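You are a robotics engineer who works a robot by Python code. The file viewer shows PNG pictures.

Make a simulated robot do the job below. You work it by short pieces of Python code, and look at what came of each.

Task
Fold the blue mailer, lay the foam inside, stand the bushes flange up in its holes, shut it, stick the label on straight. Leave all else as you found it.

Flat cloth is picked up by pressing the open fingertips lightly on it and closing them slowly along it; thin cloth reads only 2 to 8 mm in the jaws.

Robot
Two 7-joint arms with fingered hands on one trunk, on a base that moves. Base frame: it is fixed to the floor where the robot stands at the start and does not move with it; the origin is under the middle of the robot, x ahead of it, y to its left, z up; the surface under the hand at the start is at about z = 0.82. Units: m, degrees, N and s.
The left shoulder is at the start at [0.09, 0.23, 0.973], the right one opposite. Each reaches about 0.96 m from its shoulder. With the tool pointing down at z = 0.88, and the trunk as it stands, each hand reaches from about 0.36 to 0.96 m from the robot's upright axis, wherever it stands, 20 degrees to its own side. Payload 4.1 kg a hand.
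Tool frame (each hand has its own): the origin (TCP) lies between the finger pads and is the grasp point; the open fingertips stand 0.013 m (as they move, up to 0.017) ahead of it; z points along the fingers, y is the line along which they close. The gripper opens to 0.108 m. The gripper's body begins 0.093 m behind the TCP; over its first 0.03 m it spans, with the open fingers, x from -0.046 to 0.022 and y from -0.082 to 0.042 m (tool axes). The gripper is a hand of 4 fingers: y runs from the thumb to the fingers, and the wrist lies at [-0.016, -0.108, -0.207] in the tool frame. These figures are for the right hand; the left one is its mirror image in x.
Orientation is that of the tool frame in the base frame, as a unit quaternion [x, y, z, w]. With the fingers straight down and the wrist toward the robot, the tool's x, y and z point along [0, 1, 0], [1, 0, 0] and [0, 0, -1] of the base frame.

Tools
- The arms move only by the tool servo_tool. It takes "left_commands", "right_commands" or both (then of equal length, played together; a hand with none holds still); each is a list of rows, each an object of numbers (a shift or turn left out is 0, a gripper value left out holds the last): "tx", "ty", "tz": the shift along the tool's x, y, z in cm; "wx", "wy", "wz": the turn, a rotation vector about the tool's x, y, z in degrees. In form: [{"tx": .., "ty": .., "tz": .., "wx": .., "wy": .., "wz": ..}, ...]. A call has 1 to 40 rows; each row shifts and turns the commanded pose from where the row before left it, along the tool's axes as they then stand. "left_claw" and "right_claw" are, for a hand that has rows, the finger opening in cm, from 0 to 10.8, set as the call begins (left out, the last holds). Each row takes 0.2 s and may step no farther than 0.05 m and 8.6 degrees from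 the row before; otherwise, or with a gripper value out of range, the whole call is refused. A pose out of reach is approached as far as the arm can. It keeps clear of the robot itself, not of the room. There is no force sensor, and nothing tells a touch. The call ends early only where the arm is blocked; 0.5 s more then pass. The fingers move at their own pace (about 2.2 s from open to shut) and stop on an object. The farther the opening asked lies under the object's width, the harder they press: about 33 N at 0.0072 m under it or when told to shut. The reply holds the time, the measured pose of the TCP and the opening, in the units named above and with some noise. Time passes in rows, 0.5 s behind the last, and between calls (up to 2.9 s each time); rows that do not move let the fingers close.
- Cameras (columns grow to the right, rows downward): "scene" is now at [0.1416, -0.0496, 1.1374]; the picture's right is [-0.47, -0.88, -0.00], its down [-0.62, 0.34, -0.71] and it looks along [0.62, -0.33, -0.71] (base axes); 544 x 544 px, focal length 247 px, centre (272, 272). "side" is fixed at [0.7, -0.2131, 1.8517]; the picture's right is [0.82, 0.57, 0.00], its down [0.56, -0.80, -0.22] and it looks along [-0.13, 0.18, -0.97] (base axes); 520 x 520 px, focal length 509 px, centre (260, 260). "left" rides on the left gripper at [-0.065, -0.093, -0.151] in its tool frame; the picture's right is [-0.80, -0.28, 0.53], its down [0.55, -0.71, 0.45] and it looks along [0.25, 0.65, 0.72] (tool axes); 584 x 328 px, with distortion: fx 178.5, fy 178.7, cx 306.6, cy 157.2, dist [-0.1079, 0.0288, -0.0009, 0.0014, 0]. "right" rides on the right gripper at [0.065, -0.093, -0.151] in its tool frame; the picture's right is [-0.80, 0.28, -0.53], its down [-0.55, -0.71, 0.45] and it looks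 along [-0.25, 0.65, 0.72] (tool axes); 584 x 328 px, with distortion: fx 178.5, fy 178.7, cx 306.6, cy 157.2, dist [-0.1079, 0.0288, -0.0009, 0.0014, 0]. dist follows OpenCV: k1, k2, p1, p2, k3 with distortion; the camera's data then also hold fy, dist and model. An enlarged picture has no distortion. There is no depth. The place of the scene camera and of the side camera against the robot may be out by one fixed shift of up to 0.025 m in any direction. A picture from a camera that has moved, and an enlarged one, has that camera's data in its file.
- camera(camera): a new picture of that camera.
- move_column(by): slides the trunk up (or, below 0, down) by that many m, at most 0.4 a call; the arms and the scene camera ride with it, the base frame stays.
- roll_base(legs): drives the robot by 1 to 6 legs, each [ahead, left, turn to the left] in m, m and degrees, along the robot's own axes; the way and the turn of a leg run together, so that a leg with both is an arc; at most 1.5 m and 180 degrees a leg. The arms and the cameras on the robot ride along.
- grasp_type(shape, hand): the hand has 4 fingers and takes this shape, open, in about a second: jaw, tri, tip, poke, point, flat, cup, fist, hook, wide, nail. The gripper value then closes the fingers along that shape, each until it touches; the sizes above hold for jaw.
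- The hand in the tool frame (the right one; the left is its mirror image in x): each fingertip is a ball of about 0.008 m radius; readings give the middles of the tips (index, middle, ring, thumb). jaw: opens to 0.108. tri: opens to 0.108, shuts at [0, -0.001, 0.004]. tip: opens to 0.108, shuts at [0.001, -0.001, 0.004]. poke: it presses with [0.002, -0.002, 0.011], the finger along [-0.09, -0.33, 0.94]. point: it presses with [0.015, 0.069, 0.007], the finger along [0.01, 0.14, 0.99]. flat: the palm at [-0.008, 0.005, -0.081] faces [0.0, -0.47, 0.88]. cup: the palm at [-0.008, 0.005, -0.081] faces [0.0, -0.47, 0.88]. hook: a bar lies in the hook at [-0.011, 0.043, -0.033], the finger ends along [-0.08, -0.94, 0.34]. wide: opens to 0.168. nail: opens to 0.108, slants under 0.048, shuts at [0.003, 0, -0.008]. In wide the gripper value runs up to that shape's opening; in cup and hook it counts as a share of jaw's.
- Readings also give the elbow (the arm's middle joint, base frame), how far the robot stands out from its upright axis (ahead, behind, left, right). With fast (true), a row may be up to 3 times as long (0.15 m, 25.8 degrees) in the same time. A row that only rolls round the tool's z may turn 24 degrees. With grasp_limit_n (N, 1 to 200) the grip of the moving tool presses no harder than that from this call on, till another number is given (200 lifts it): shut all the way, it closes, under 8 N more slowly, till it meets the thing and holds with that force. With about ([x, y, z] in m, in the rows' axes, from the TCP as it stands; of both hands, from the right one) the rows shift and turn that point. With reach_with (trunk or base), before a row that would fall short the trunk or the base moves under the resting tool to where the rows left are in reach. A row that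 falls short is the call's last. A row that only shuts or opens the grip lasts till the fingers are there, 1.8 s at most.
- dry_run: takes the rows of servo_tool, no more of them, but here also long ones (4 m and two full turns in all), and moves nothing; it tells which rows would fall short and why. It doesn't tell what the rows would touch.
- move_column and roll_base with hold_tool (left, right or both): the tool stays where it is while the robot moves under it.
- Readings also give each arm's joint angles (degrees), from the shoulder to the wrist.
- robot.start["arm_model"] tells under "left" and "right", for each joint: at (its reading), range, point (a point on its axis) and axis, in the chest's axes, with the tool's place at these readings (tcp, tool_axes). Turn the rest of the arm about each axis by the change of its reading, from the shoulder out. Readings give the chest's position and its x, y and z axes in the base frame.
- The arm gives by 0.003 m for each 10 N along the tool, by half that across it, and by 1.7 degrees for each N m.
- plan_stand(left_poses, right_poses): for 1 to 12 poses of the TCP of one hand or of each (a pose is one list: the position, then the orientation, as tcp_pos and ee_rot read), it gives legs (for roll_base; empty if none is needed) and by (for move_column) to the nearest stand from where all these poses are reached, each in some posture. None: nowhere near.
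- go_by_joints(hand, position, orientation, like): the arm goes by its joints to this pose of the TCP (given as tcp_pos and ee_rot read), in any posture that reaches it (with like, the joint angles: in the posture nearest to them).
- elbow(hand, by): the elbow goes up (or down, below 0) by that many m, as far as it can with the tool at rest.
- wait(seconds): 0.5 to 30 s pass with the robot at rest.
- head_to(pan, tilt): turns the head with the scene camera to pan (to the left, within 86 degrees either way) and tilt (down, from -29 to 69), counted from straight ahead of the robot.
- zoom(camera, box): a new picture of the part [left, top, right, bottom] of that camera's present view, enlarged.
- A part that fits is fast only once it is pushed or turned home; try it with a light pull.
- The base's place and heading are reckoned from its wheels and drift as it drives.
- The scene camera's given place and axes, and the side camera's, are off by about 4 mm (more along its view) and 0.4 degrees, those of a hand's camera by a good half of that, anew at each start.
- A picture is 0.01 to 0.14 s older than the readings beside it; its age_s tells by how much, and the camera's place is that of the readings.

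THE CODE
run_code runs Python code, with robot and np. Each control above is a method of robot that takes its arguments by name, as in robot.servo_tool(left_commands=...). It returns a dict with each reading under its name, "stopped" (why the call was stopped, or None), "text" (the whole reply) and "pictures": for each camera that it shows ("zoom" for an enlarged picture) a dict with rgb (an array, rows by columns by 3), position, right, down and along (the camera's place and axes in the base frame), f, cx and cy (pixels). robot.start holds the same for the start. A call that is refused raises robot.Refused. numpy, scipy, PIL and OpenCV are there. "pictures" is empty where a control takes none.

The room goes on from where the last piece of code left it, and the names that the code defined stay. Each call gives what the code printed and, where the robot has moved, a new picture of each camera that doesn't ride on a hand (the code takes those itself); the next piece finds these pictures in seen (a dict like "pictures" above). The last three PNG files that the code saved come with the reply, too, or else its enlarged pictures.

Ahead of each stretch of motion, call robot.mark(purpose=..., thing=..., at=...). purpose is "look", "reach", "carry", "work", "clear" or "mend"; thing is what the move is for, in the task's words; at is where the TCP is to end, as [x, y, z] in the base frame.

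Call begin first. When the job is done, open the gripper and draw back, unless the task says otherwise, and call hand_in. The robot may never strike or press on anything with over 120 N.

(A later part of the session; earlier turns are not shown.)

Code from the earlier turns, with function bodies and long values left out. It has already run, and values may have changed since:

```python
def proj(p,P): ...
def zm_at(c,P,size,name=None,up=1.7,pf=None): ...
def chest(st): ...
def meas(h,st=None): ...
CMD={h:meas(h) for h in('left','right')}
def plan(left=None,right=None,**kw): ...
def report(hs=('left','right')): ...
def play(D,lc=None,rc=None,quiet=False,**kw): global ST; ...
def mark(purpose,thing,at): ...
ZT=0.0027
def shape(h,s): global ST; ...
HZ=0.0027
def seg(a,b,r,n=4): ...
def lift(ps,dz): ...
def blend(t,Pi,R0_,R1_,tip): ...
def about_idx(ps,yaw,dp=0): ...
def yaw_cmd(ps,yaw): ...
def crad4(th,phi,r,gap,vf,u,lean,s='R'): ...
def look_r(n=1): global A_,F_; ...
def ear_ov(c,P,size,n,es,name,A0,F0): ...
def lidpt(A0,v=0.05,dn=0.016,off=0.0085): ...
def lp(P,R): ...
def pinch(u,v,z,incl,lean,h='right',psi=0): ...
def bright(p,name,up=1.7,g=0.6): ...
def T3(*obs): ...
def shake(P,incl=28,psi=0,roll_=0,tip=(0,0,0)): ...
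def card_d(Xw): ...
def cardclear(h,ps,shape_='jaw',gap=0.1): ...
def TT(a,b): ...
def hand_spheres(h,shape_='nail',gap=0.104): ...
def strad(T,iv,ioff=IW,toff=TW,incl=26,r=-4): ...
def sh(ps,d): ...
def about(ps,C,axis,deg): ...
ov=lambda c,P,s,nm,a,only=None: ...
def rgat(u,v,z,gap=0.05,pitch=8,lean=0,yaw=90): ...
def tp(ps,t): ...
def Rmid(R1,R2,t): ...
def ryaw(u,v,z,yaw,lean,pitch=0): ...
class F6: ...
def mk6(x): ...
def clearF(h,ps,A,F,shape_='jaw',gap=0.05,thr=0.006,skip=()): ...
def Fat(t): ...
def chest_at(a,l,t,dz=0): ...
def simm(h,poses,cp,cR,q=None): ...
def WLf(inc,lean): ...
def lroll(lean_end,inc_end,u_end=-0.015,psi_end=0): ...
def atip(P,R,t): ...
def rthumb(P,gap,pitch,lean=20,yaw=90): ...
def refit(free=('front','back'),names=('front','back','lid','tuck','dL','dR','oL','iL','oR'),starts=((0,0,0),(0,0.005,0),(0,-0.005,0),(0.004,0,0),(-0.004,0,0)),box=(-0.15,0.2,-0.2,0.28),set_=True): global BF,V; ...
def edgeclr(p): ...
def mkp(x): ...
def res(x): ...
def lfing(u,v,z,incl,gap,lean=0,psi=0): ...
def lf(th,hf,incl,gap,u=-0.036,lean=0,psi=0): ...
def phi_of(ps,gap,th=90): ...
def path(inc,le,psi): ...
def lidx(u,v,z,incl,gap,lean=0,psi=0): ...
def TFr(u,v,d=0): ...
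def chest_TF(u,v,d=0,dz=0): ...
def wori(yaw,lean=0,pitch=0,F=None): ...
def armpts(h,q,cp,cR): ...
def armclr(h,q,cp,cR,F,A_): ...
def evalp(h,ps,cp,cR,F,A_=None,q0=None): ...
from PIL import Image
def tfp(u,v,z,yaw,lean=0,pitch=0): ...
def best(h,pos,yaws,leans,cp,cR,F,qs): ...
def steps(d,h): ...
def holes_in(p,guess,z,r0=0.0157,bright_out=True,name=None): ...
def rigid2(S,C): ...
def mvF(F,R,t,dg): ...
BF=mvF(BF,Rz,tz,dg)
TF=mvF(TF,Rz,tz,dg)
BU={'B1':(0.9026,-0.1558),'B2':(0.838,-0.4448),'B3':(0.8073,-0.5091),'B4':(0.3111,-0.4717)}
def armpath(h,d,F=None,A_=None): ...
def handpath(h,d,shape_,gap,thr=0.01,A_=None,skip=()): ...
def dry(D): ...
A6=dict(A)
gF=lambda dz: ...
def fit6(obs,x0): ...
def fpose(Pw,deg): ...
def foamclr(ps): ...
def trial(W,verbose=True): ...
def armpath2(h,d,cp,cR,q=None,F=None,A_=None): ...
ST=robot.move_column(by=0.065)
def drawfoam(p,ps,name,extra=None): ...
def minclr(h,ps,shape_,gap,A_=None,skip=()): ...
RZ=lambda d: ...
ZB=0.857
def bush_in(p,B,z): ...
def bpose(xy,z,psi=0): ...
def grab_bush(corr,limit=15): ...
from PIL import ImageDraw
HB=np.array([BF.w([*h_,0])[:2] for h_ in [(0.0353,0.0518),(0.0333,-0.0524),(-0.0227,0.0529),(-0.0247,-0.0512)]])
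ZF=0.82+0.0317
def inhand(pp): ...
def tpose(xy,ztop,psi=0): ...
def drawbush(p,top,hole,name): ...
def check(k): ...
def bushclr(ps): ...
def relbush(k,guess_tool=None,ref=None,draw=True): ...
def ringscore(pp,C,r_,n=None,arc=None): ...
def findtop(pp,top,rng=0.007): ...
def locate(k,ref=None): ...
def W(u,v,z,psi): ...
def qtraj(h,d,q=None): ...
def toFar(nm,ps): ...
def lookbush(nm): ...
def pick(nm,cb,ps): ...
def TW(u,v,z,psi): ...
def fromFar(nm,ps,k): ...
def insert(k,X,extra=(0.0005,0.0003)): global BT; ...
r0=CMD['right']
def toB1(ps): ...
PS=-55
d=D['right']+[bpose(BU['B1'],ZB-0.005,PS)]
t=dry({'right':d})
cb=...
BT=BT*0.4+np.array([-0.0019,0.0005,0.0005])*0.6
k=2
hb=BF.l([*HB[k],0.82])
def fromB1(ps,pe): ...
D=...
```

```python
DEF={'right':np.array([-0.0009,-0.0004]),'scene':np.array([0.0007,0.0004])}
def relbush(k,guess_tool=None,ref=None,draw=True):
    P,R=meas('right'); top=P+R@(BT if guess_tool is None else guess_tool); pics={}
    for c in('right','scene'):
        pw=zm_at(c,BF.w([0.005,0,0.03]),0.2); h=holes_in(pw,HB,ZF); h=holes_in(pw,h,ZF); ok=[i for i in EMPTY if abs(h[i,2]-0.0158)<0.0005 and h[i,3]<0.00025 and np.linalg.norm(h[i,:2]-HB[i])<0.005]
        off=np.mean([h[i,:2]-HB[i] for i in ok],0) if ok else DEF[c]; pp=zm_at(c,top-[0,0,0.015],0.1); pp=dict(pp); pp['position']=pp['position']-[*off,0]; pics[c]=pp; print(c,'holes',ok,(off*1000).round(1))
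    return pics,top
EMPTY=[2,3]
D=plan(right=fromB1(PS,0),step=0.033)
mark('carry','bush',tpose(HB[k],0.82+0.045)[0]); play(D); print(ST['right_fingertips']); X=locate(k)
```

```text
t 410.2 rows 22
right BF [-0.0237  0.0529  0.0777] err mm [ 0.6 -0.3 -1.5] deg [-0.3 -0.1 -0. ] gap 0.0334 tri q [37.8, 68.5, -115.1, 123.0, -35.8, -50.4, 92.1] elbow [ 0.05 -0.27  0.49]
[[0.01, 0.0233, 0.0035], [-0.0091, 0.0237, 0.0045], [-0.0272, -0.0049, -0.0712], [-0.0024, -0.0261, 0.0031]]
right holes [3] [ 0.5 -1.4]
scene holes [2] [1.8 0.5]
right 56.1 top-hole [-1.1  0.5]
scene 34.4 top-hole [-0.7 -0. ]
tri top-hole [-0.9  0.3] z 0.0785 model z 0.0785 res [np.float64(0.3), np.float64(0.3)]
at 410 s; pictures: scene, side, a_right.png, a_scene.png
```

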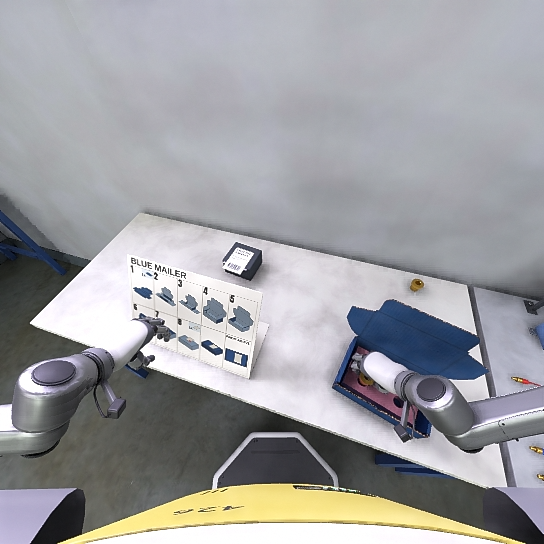

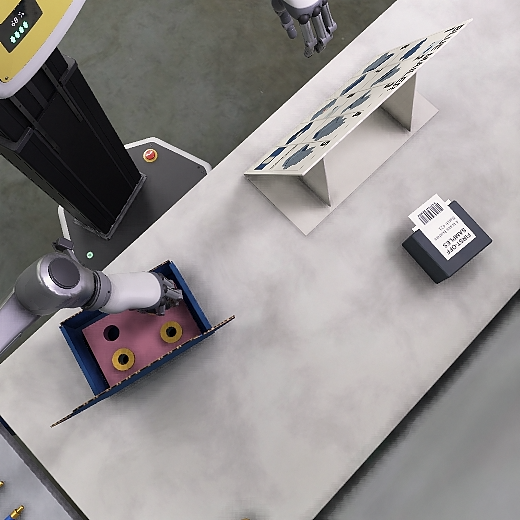

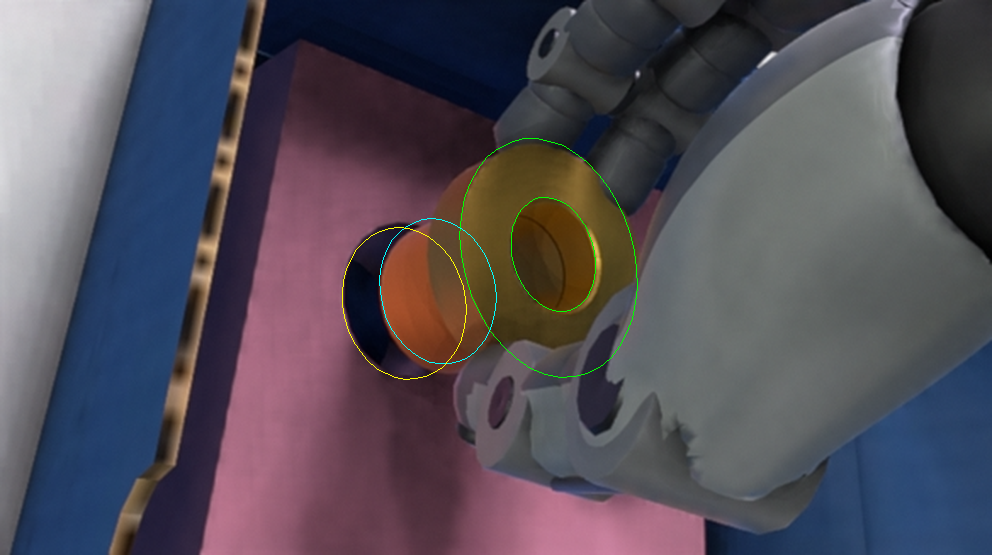

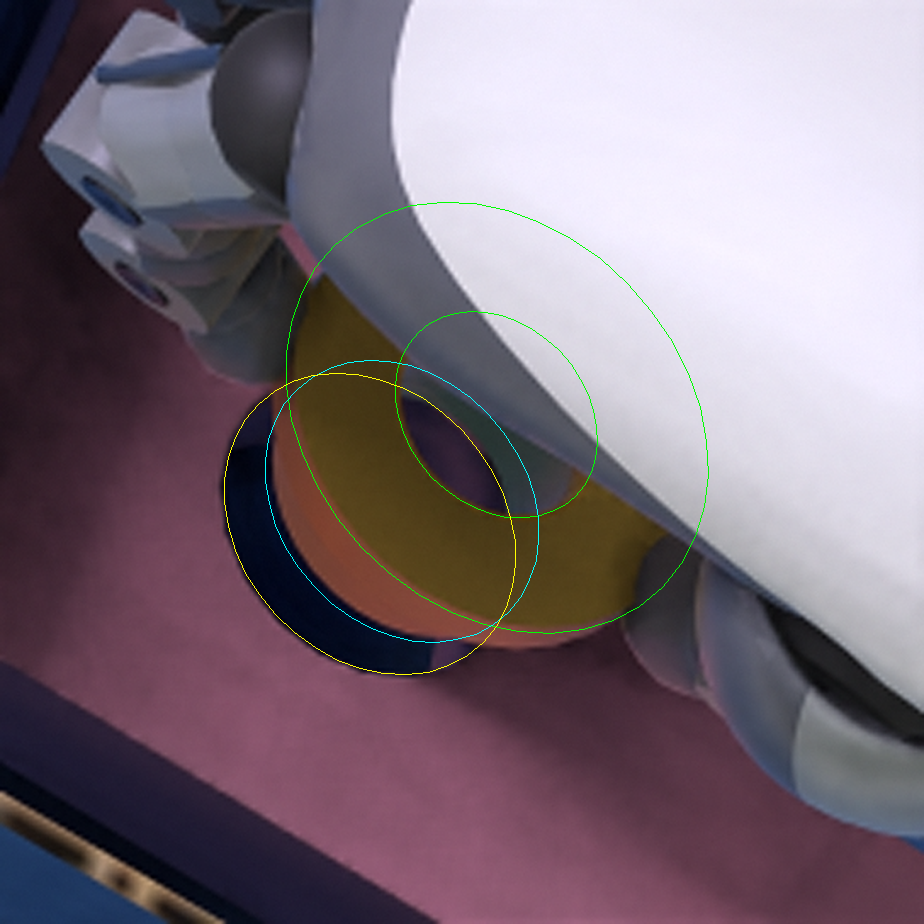

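```python
EMPTY=[3]
X=insert(k,X,extra=(0.0002,0.0012))
ok=np.linalg.norm(X[:2]-HB[k])<0.0035 and X[2]-0.82<0.052
print(ok)
if ok:
    mark('clear','bush',CMD['right'][0]+[0,0,0.08]); play({'right':[CMD['right']]},rc=5.1)
    pp=zm_at('right',[*HB[k],0.86],0.1,'a_right2.png')
    r0=CMD['right']; PS=-75
    Rw=[lift(r0,0.03),W(-0.02,0.02,0.108,-1)]+toFar('B2',PS)[2:]
    D=plan(right=Rw,step=0.036); d=D['right']+[bpose(BU['B2'],ZB-0.005,PS)]; Q=qtraj('right',d); print(armpath('right',d),np.abs(np.diff(Q,axis=0)).max(0).round(0),handpath('right',D['right'],'tri',0.06,0.012),dry({'right':d}))
```

```text
t 411.7 rows 5
right BF [-0.0221  0.0534  0.0486] err mm [ 1.5 -1.2  0.9] deg [-0.3 -0.1 -0. ] gap 0.0333 tri q [35.2, 65.6, -113.4, 117.6, -37.6, -48.7, 94.0] elbow [ 0.04 -0.26  0.47]
[[0.01, 0.0233, 0.0035], [-0.0091, 0.0237, 0.0045], [-0.0272, -0.0049, -0.0712], [-0.0024, -0.0261, 0.0031]]
right holes [3] [ 0.7 -0.4]
scene holes [] [0.7 0.4]
right 53.4 top-hole [-2.3 -0.4]
scene 31.9 top-hole [0.8 0.4]
tri top-hole [ 1.8 -0.6] z 0.0456 model z 0.0494 res [np.float64(0.3), np.float64(0.3)]
True
t 413.4 rows 1
right BF [-0.0245  0.0543  0.0487] err mm [-0.9 -0.2  1. ] deg [-0.3 -0.1 -0. ] gap 0.0524 tri q [35.2, 65.6, -113.4, 117.6, -37.5, -48.8, 94.0] elbow [ 0.04 -0.26  0.47]
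{'card': 323, 'lid': 83, 'margin': (16, 4), 'err': np.float64(0.0), 'q': [56.0, 49.0, -111.0, 58.0, 39.0, -38.0, 105.0], 'steps': (np.float64(0.0417), np.float64(5.1)), 'n': 27} [ 5.  7.  2. 10. 17.  4. 12.] ([(0, [('index', 'sL', 11), ('index', 'iL', 9)])], 260) every row is in reach
at 413 s; pictures: scene, side, a_right.png, a_scene.png, a_right2.png
```

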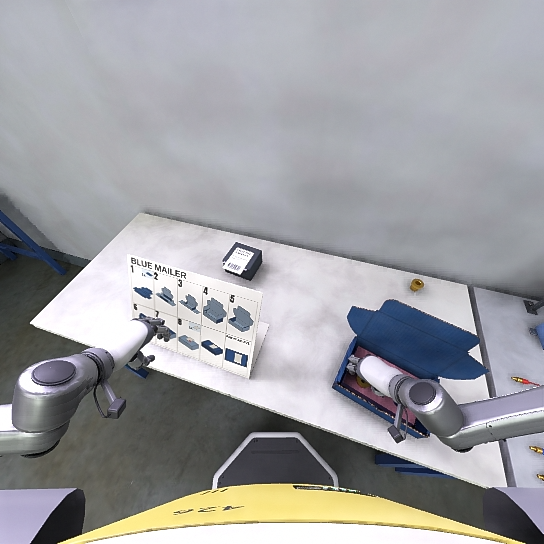

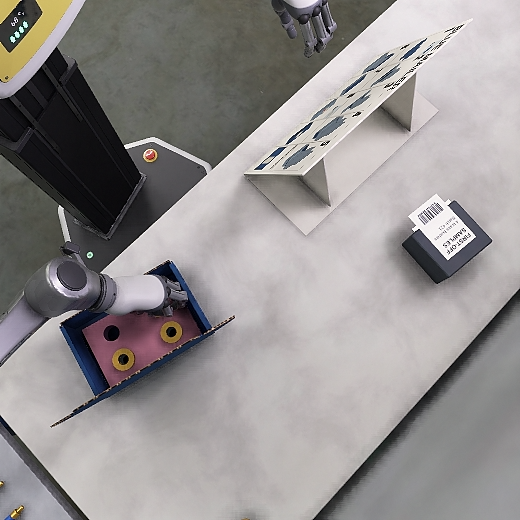

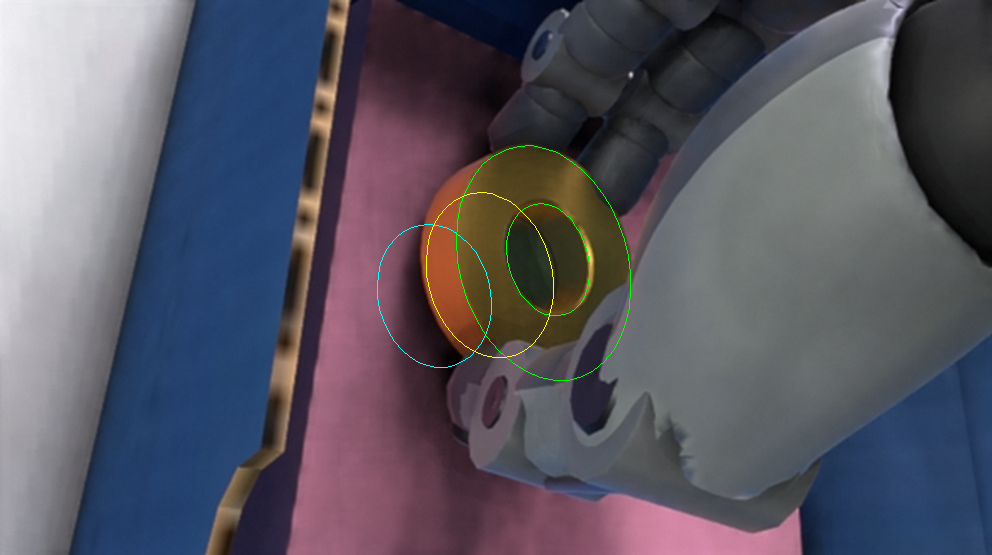

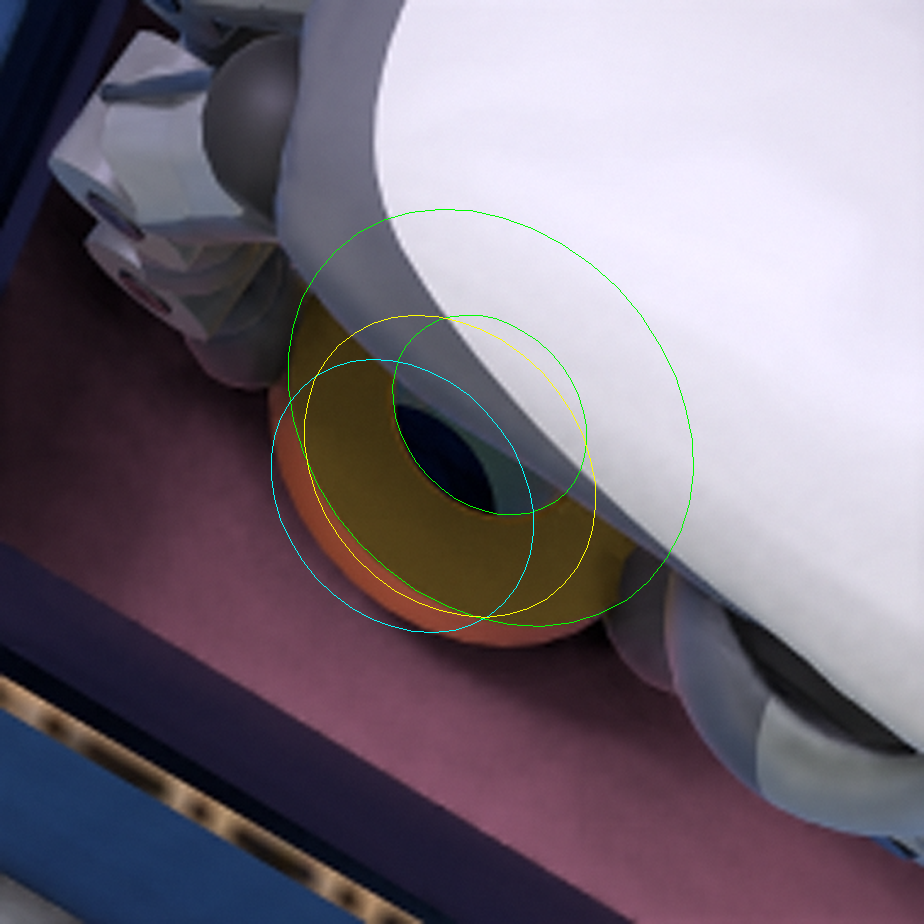

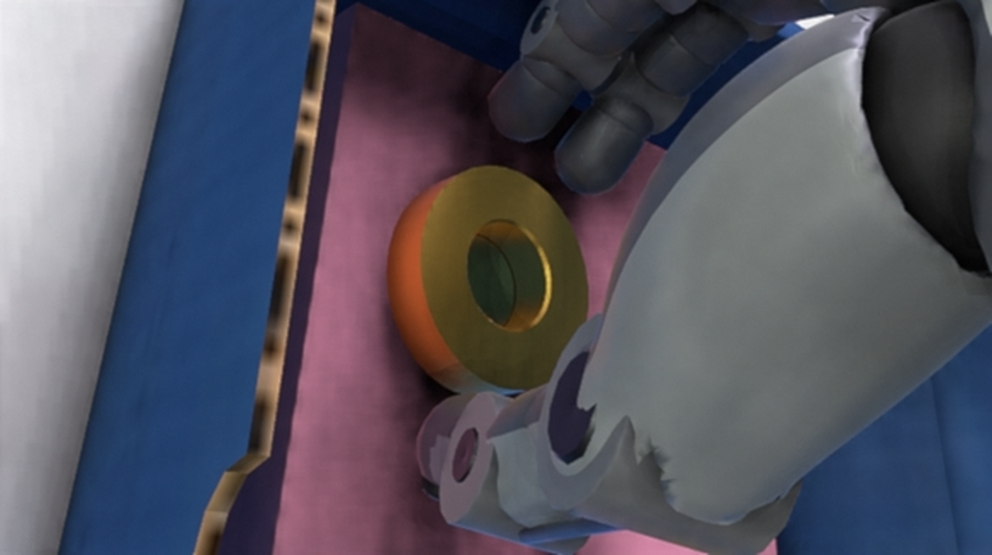

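```python
mark('reach','bush',[*BU['B2'],ZB-0.003]); play(D,rc=6.0); cb=lookbush('B2')
pw=zm_at('scene',BF.w([0.005,0,0.03]),0.24,'a_scene.png'); h=holes_in(pw,HB[[3]],ZF); print(((h[0,:2]-HB[3])*1000).round(1))
pw=zm_at('side',BF.w([0.005,0,0.03]),0.24,'a_side.png'); h=holes_in(pw,HB[[3]],ZF); print(((h[0,:2]-HB[3])*1000).round(1))
if np.linalg.norm(cb-BU['B2'])<0.004:
    BT=pick('B2',cb,PS); print(BT.round(4)); BT=BT*0.4+np.array([-0.0019,0.0005,0.0005])*0.6
    k=3; hb=BF.l([*HB[k],0.82]); Rw=fromFar('B2',PS,k); Rw[4]=TW(-0.015,-0.17,0.142,PS*0.18); Rw[5]=TW(hb[0],hb[1]-0.025,0.13,-2)
    D=plan(right=Rw,step=0.033); print(armpath('right',D['right']),handpath('right',D['right']+[tpose(HB[k],0.82+0.046,0)],'tri',0.05,0.012),[bushclr(p_) for p_ in D['right']],dry(D))
```

```text
t 419.1 rows 26
right BF [ 0.4197 -0.0091  0.0709] err mm [ 2.1 -0.9  0.3] deg [ 0.1  0.1 -0.2] gap 0.0587 tri q [56.9, 54.9, -106.8, 66.5, 37.7, -42.4, 102.7] elbow [ 0.11 -0.14  0.5 ]
B2 hand cam [ 0.8367 -0.4438  0.857 ] 59.5 prior (0.838, -0.4448)
[1.6 0.5]
[0.6 1. ]
off before closing [-0.9  1.8  0.2]
t 422.0 rows 4
right BF [ 0.4168 -0.0081  0.0344] err mm [ 1.5 -1.4 -0.7] deg [-0.   0.2 -0.2] gap 0.0361 tri q [54.2, 50.3, -107.9, 59.5, 37.0, -39.2, 104.1] elbow [ 0.1  -0.13  0.47]
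[[0.0094, 0.025, 0.0044], [-0.0105, 0.0252, 0.0046], [-0.0273, -0.007, -0.0648], [-0.0023, -0.0255, 0.003]]
[-0.0014 -0.0008 -0.0024]
{'card': 429, 'lid': 84, 'margin': (16, 7), 'err': np.float64(0.0), 'q': [30.0, 81.0, -114.0, 119.0, -56.0, -40.0, 106.0], 'steps': (np.float64(0.0375), np.float64(4.7)), 'n': 26} ([], 361) [312, 307, 290, 267, 247, 229, 211, 193, 174, 155, 138, 120, 101, 84, 76, 75, 73, 66, 62, 64, 38, 20, 21, 34, 38, 35] every row is in reach
at 422 s; pictures: scene, side, a_scene.png, a_side.png, a_right.png
```

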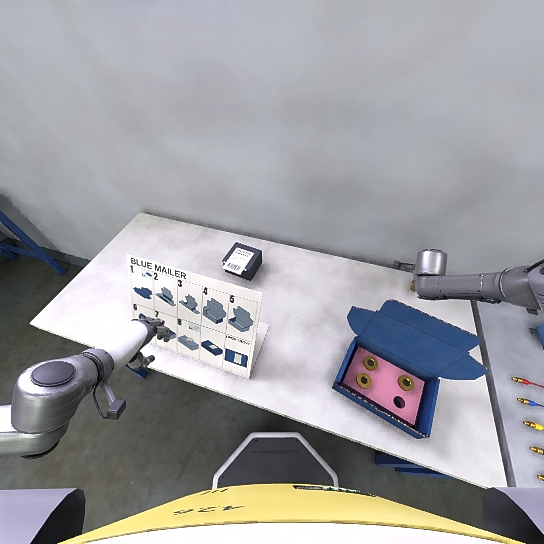

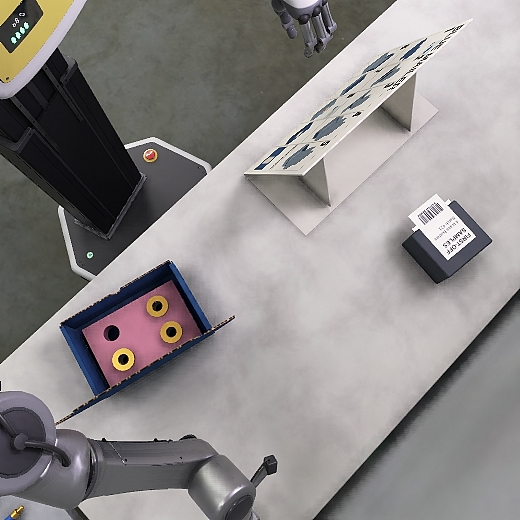

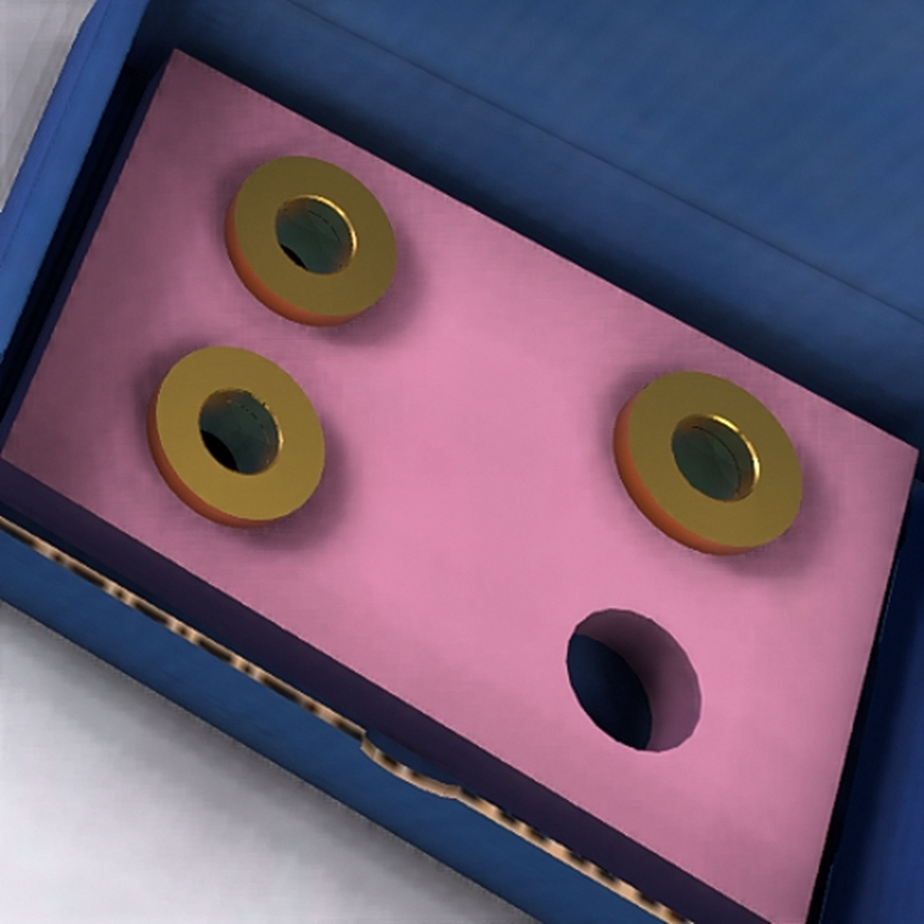

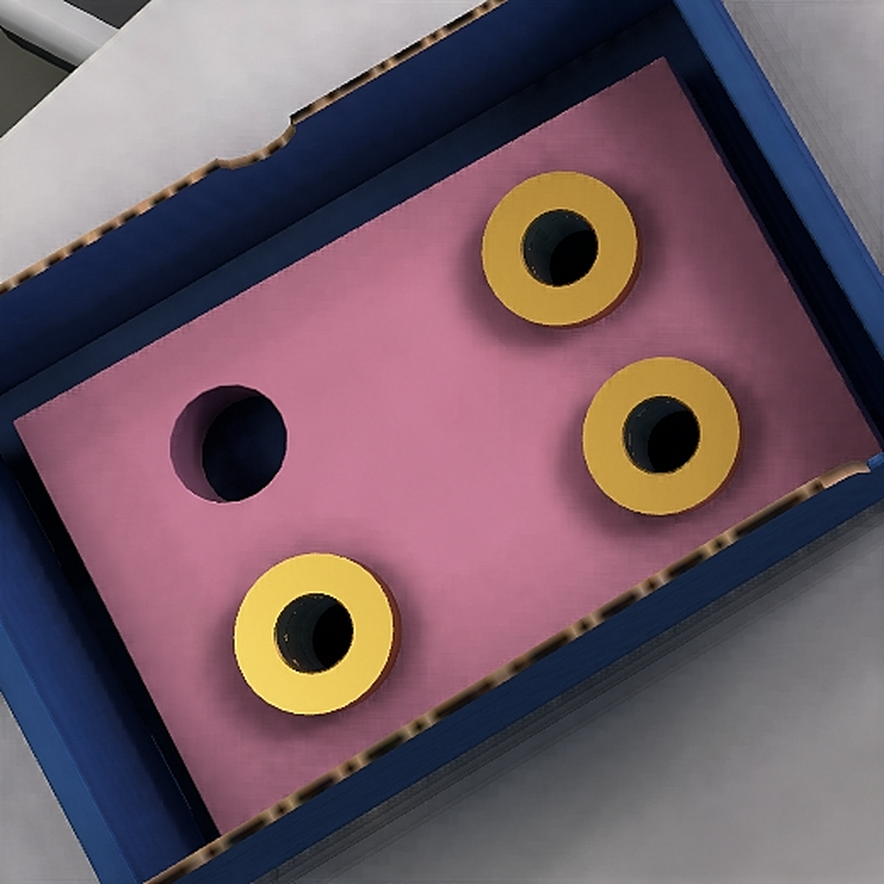

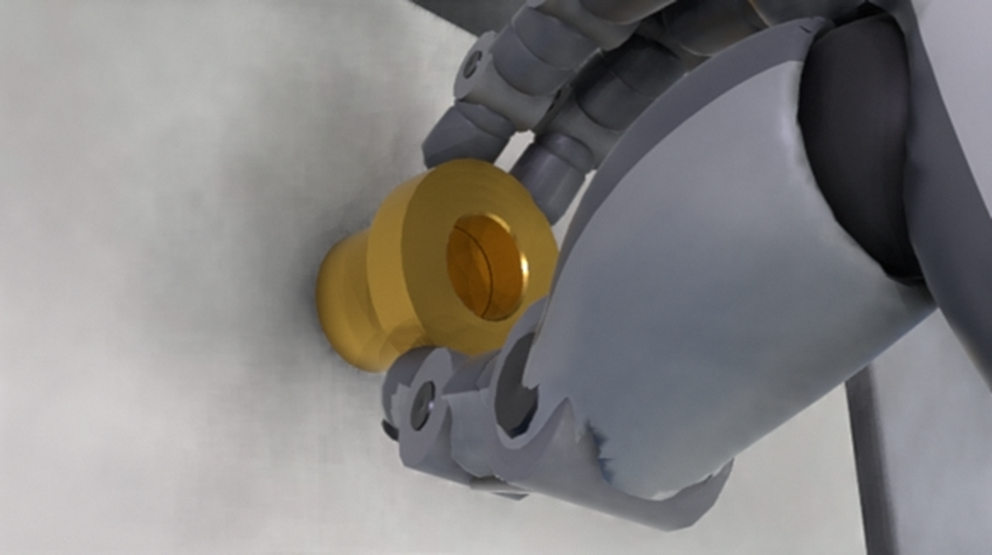

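```python
HB[3]=HB[3]+[0.001,0.0007]; hb=BF.l([*HB[k],0.82]); Rw=fromFar('B2',PS,k); Rw[4]=TW(-0.015,-0.17,0.142,PS*0.18); Rw[5]=TW(hb[0],hb[1]-0.025,0.13,-2)
D=plan(right=Rw,step=0.033)
mark('carry','bush',tpose(HB[k],0.82+0.045)[0]); play(D); print(ST['right_fingertips']); X=locate(k)
```

```text
t 427.7 rows 26
right BF [-0.026  -0.0516  0.0791] err mm [-0.5 -2.   0.1] deg [-0.   0.1 -0.2] gap 0.0339 tri q [27.2, 81.6, -110.0, 119.2, -55.1, -39.2, 104.2] elbow [ 0.   -0.34  0.54]
[[0.009, 0.0235, 0.0037], [-0.0092, 0.0258, 0.0029], [-0.0283, -0.0047, -0.0706], [-0.0023, -0.0255, 0.003]]
right holes [] [-0.9 -0.4]
scene holes [3] [ 0.9 -0.4]
right 53.2 top-hole [ 0.8 -2.6]
scene 34.6 top-hole [-0.1 -1.8]
tri top-hole [ 0.2 -2.3] z 0.0801 model z 0.0801 res [np.float64(0.5), np.float64(0.5)]
at 428 s; pictures: scene, side, a_right.png, a_scene.png
```

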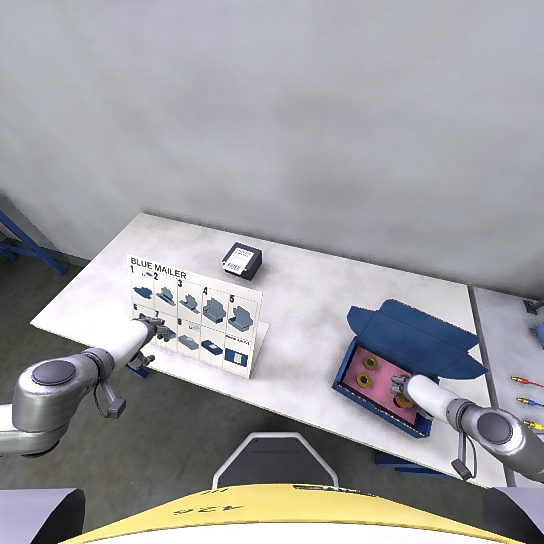

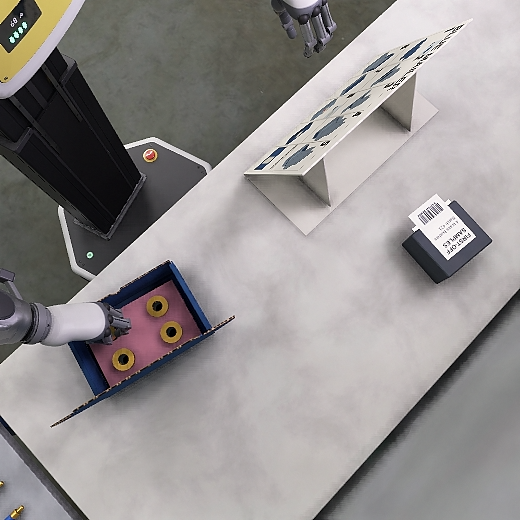

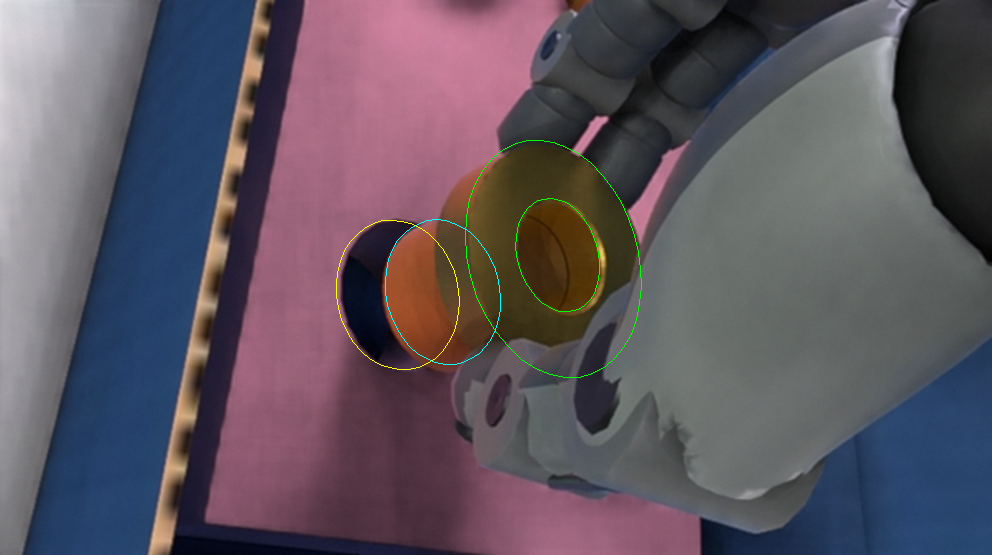

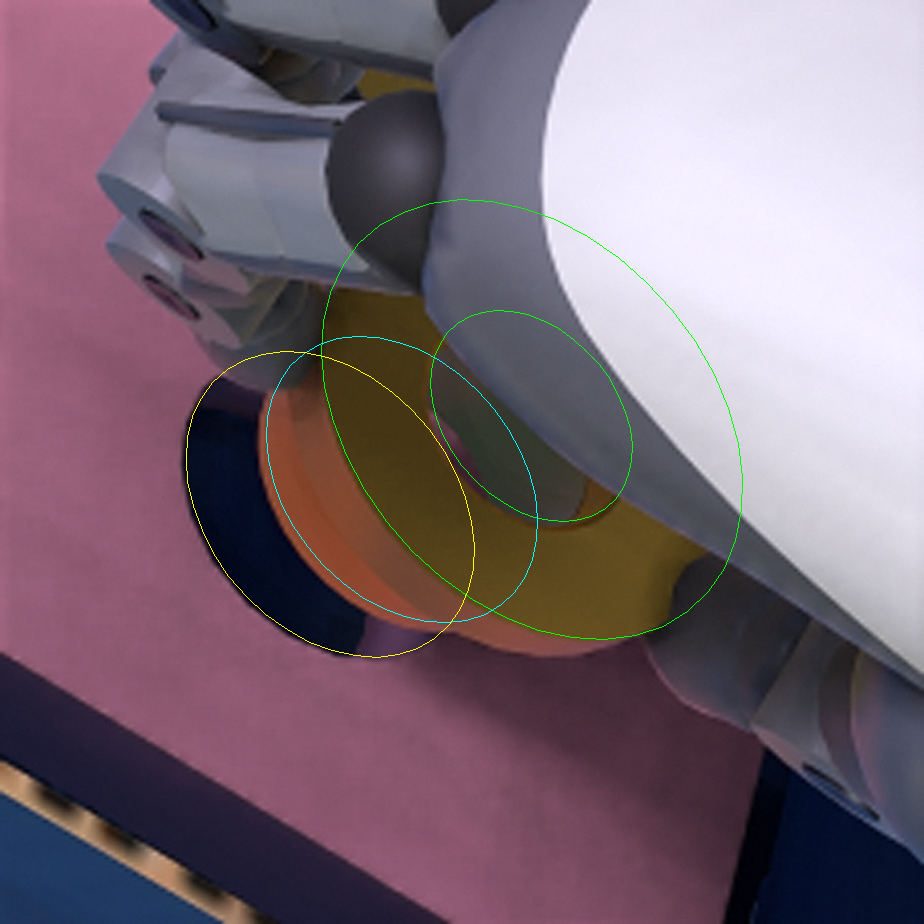

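```python
EMPTY=[]
X=insert(k,X,extra=(0.0008,0.0004))
ok=np.linalg.norm(X[:2]-HB[k])<0.004 and X[2]-0.82<0.052
print(ok)
if ok:
    mark('clear','bush',CMD['right'][0]+[0,0,0.08]); play({'right':[CMD['right']]},rc=5.1)
    pp=zm_at('right',[*HB[k],0.86],0.1,'a_right2.png')
```

```text
t 429.2 rows 5
right BF [-0.0247 -0.0498  0.049 ] err mm [ 1.4 -2.9  2.9] deg [-0.1  0.2  0.1] gap 0.0335 tri q [26.5, 77.5, -110.0, 114.0, -56.5, -39.5, 106.9] elbow [ 0.01 -0.33  0.51]
[[0.009, 0.0235, 0.0037], [-0.0087, 0.0252, 0.0035], [-0.0283, -0.0047, -0.0706], [-0.0027, -0.0254, 0.0032]]
right holes [] [-0.9 -0.4]
scene holes [] [0.7 0.4]
right 52.6 top-hole [ 1.3 -0.7]
scene 36.8 top-hole [1.  1.1]
tri top-hole [ 1.7 -0.1] z 0.0489 model z 0.05 res [np.float64(0.8), np.float64(0.8)]
True
t 430.9 rows 1
right BF [-0.0264 -0.0494  0.0484] err mm [-0.3 -2.4  2.3] deg [-0.3 -0.  -0.1] gap 0.0528 tri q [26.5, 77.4, -110.0, 114.1, -56.5, -39.5, 106.8] elbow [ 0.01 -0.33  0.51]
at 431 s; pictures: scene, side, a_right.png, a_scene.png, a_right2.png
```

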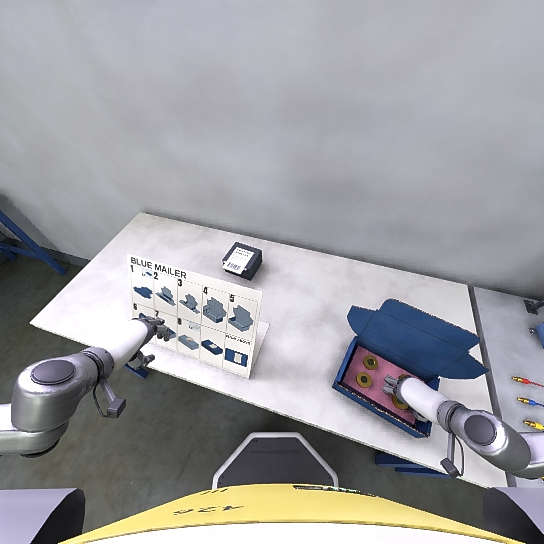

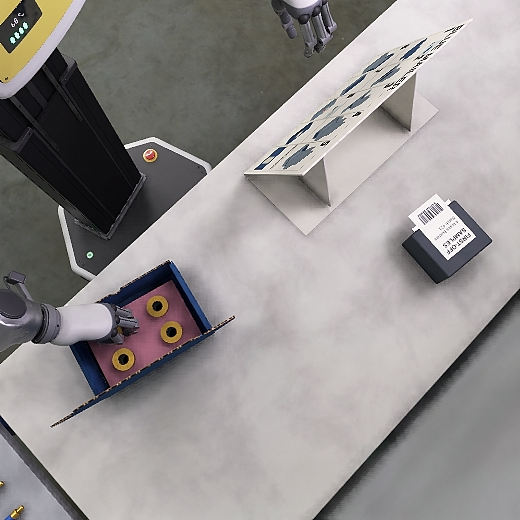

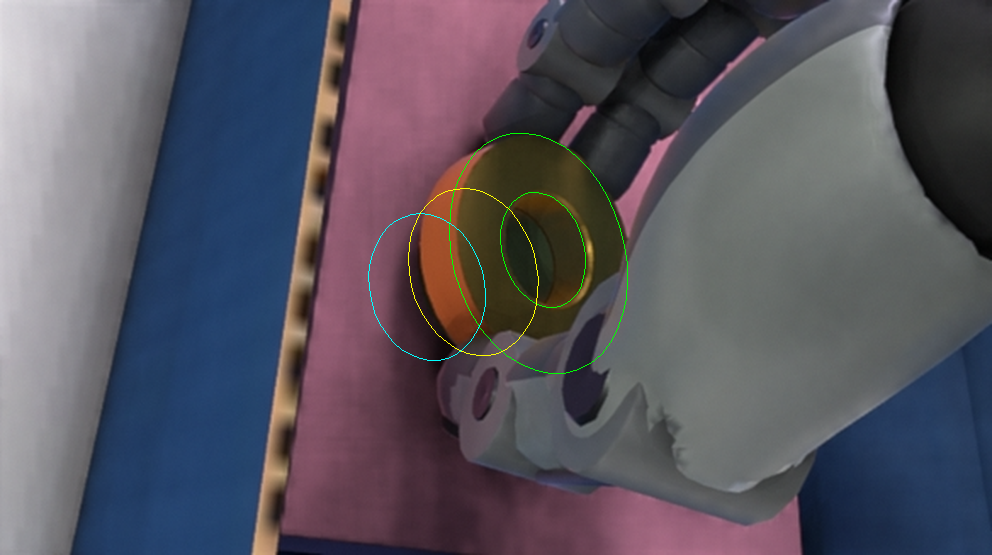

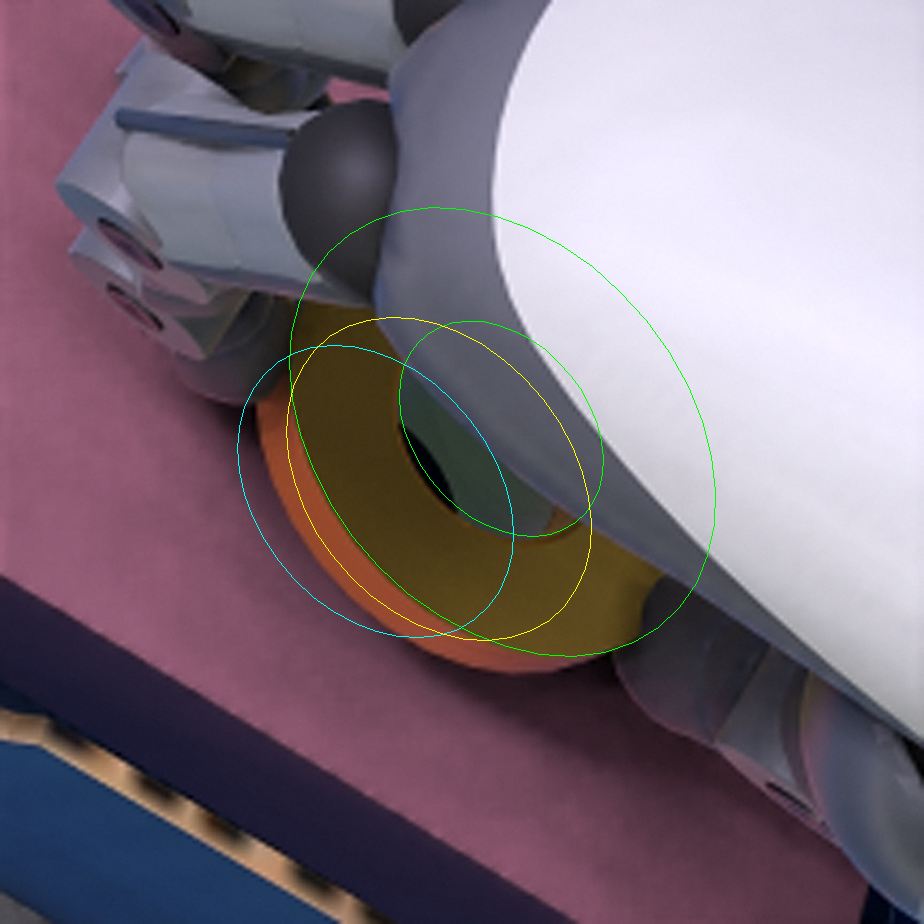

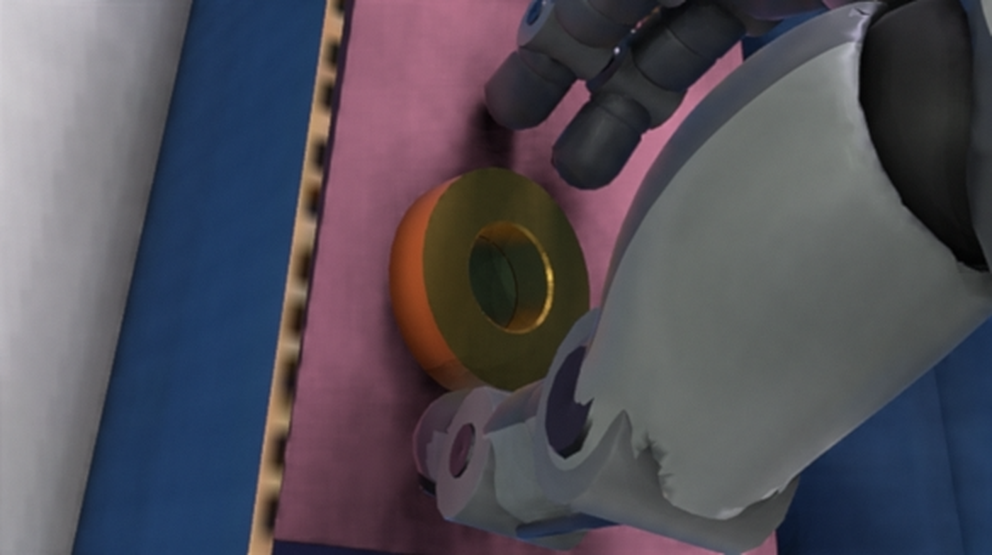

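```python
mark('reach','lid of the blue mailer',BF.w([0.1,0.06,0.29]))
shape('left','point')
P,R=meas('left')
_=zm_at('scene',P+R@np.array([0,0,-0.06]),0.24,'a_scene.png'); _=zm_at('side',P+R@np.array([0,0,-0.06]),0.24,'a_side.png'); _=zm_at('left',P+R@np.array([0,0.03,-0.02]),0.16,'a_left.png')
report(['left'])
```

```text
None point 0.0 [[-0.0148, 0.0691, -0.0016], [0.011, -0.0076, -0.0585], [0.0269, -0.0119, -0.0635], [-0.0105, 0.0358, -0.0288]]
left BF [-0.2772  0.532   0.2161] err mm [-0.6 -1.9  2.3] deg [0. 0. 0.] gap 0.0 point q [17.5, 86.0, -83.2, 139.6, -32.9, -48.6, 96.1] elbow [-0.65  0.69  0.56]
at 432 s; pictures: scene, side, a_scene.png, a_side.png, a_left.png
```

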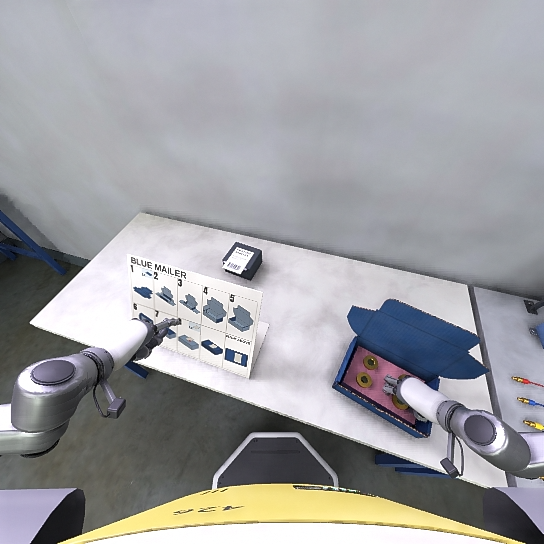

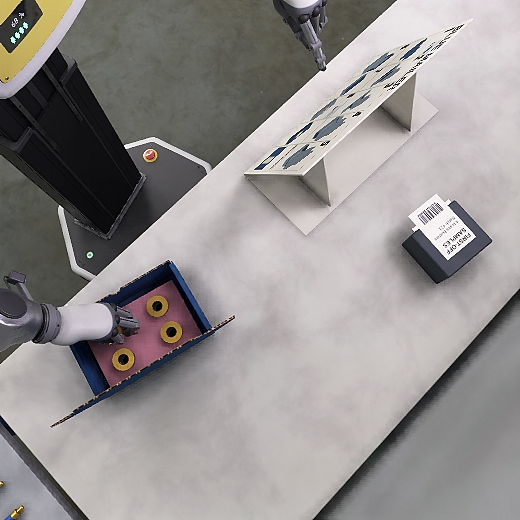

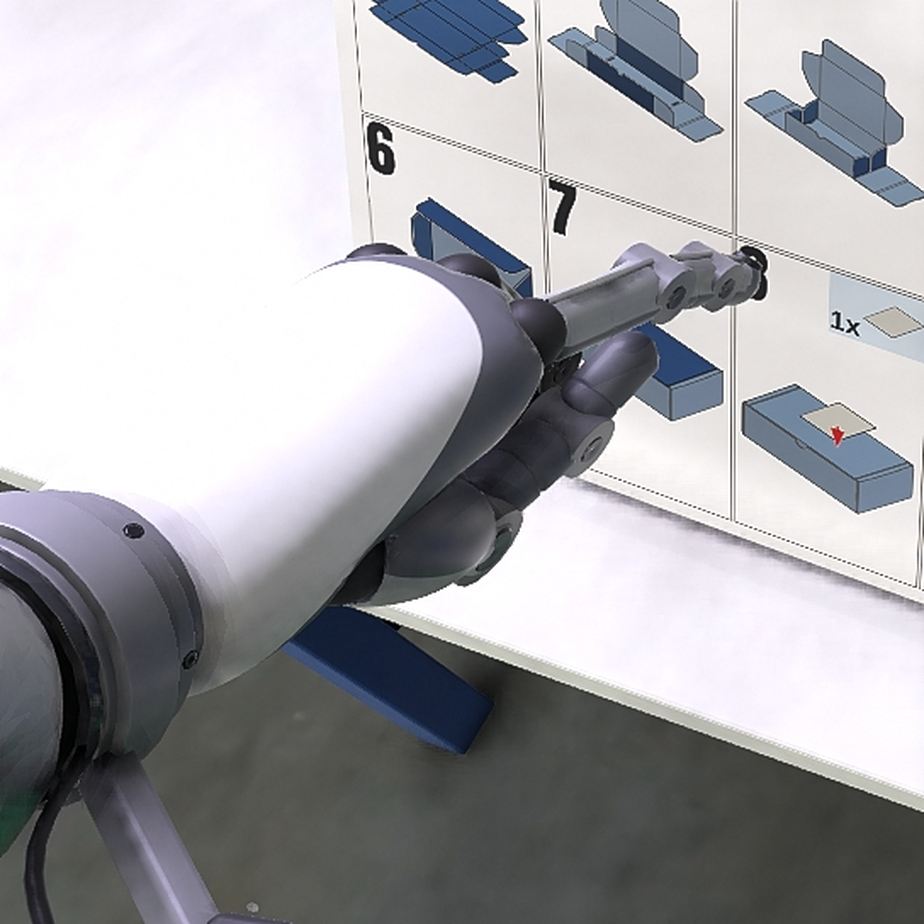

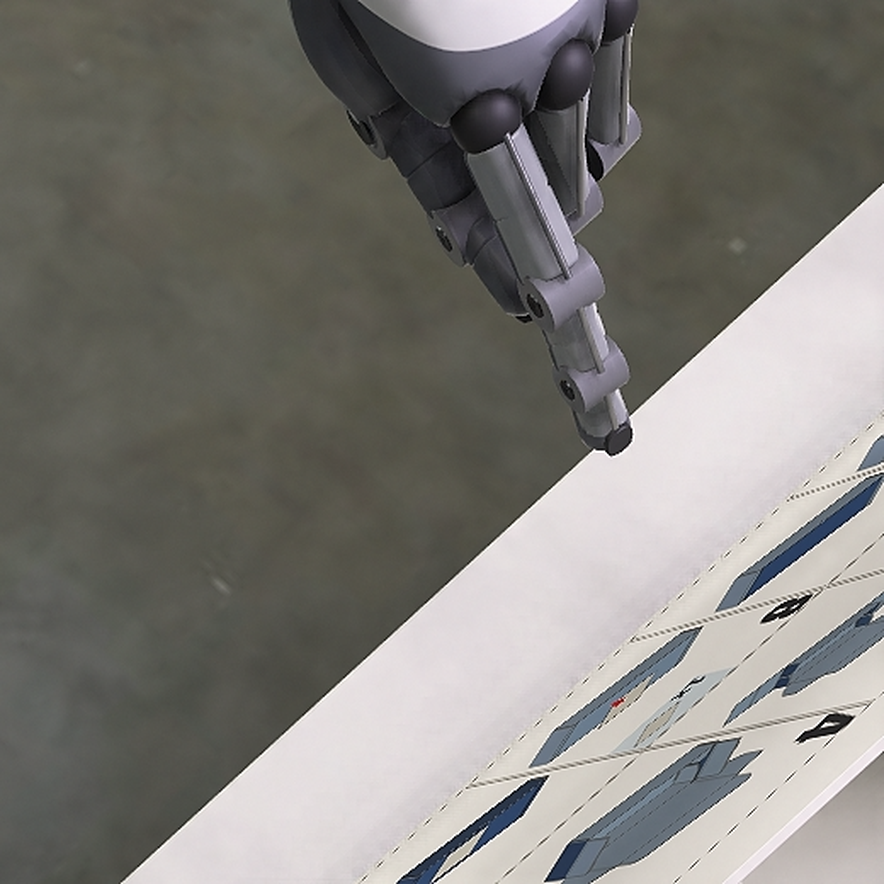

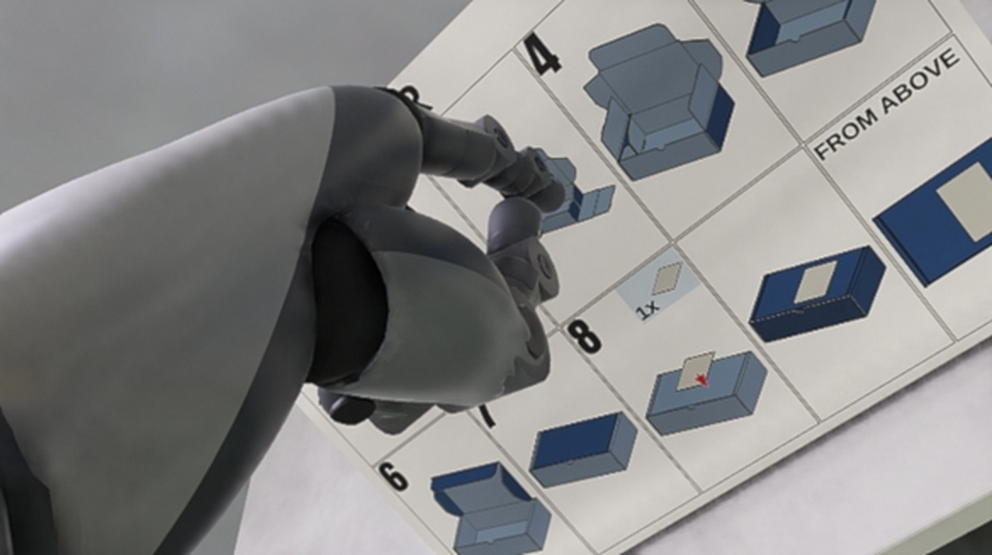

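```python
_hand_spheres_old=hand_spheres
def hand_spheres(h,shape_='nail',gap=0.104):
    if shape_!='point': return _hand_spheres_old(h,shape_,gap)
    S=_hand_spheres_old(h,'tip',0.1); sx=1 if h=='left' else -1
    for k_,v in dict(tipball=[(-0.0148,0.0691,-0.0016,0.008)],index=seg((-0.0145,0.0675,-0.013),(-0.014,0.066,-0.024),0.008,2)+seg((-0.014,0.066,-0.024),(-0.012,0.056,-0.047),0.009,3)+seg((-0.012,0.056,-0.047),(-0.008,0.03,-0.085),0.009),
        thumb=seg((-0.0105,0.0358,-0.0288),(-0.012,0.01,-0.025),0.009,3)+seg((-0.012,0.01,-0.026),(-0.012,-0.022,-0.047),0.012,4)+seg((-0.012,-0.022,-0.05),(-0.007,-0.036,-0.105),0.016)).items():
        v=np.array(v,float); v[:,0]*=sx; S[k_]=v
    return S
TIP={'left':np.array([-0.0148,0.0691,-0.0016]),'right':np.array([0.0148,0.0691,-0.0016])}
def drawhand(c,h,shape_,size,name,gap=0.1,C=None):
    P,R=meas(h); pp=zm_at(c,P+R@np.array([0,0.02,-0.05]) if C is None else C,size); im=Image.fromarray(pp['rgb']).resize((int(pp['rgb'].shape[1]*1.7),int(pp['rgb'].shape[0]*1.7)),Image.LANCZOS); dr=ImageDraw.Draw(im)
    for k_,S in hand_spheres(h,shape_,gap).items():
        X=S[:,:3]@R.T+P; uv=proj(pp,X)*1.7; rr=S[:,3]*pp['f']/((X-pp['position'])@pp['along'])*1.7
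        for (a,b),r_ in zip(uv,rr): dr.ellipse([a-r_,b-r_,a+r_,b+r_],outline=(0,255,0))
    im.save(name)
drawhand('scene','left','point',0.22,'a_scene.png'); drawhand('side','left','point',0.22,'a_side.png')
print(HZ,ZT)
_=zm_at('scene',TF.w([-0.06,0.45,0.09]),0.2,'a_card.png')
```

```text
0.0027 0.0027
at 432 s; pictures: a_scene.png, a_side.png, a_card.png
```

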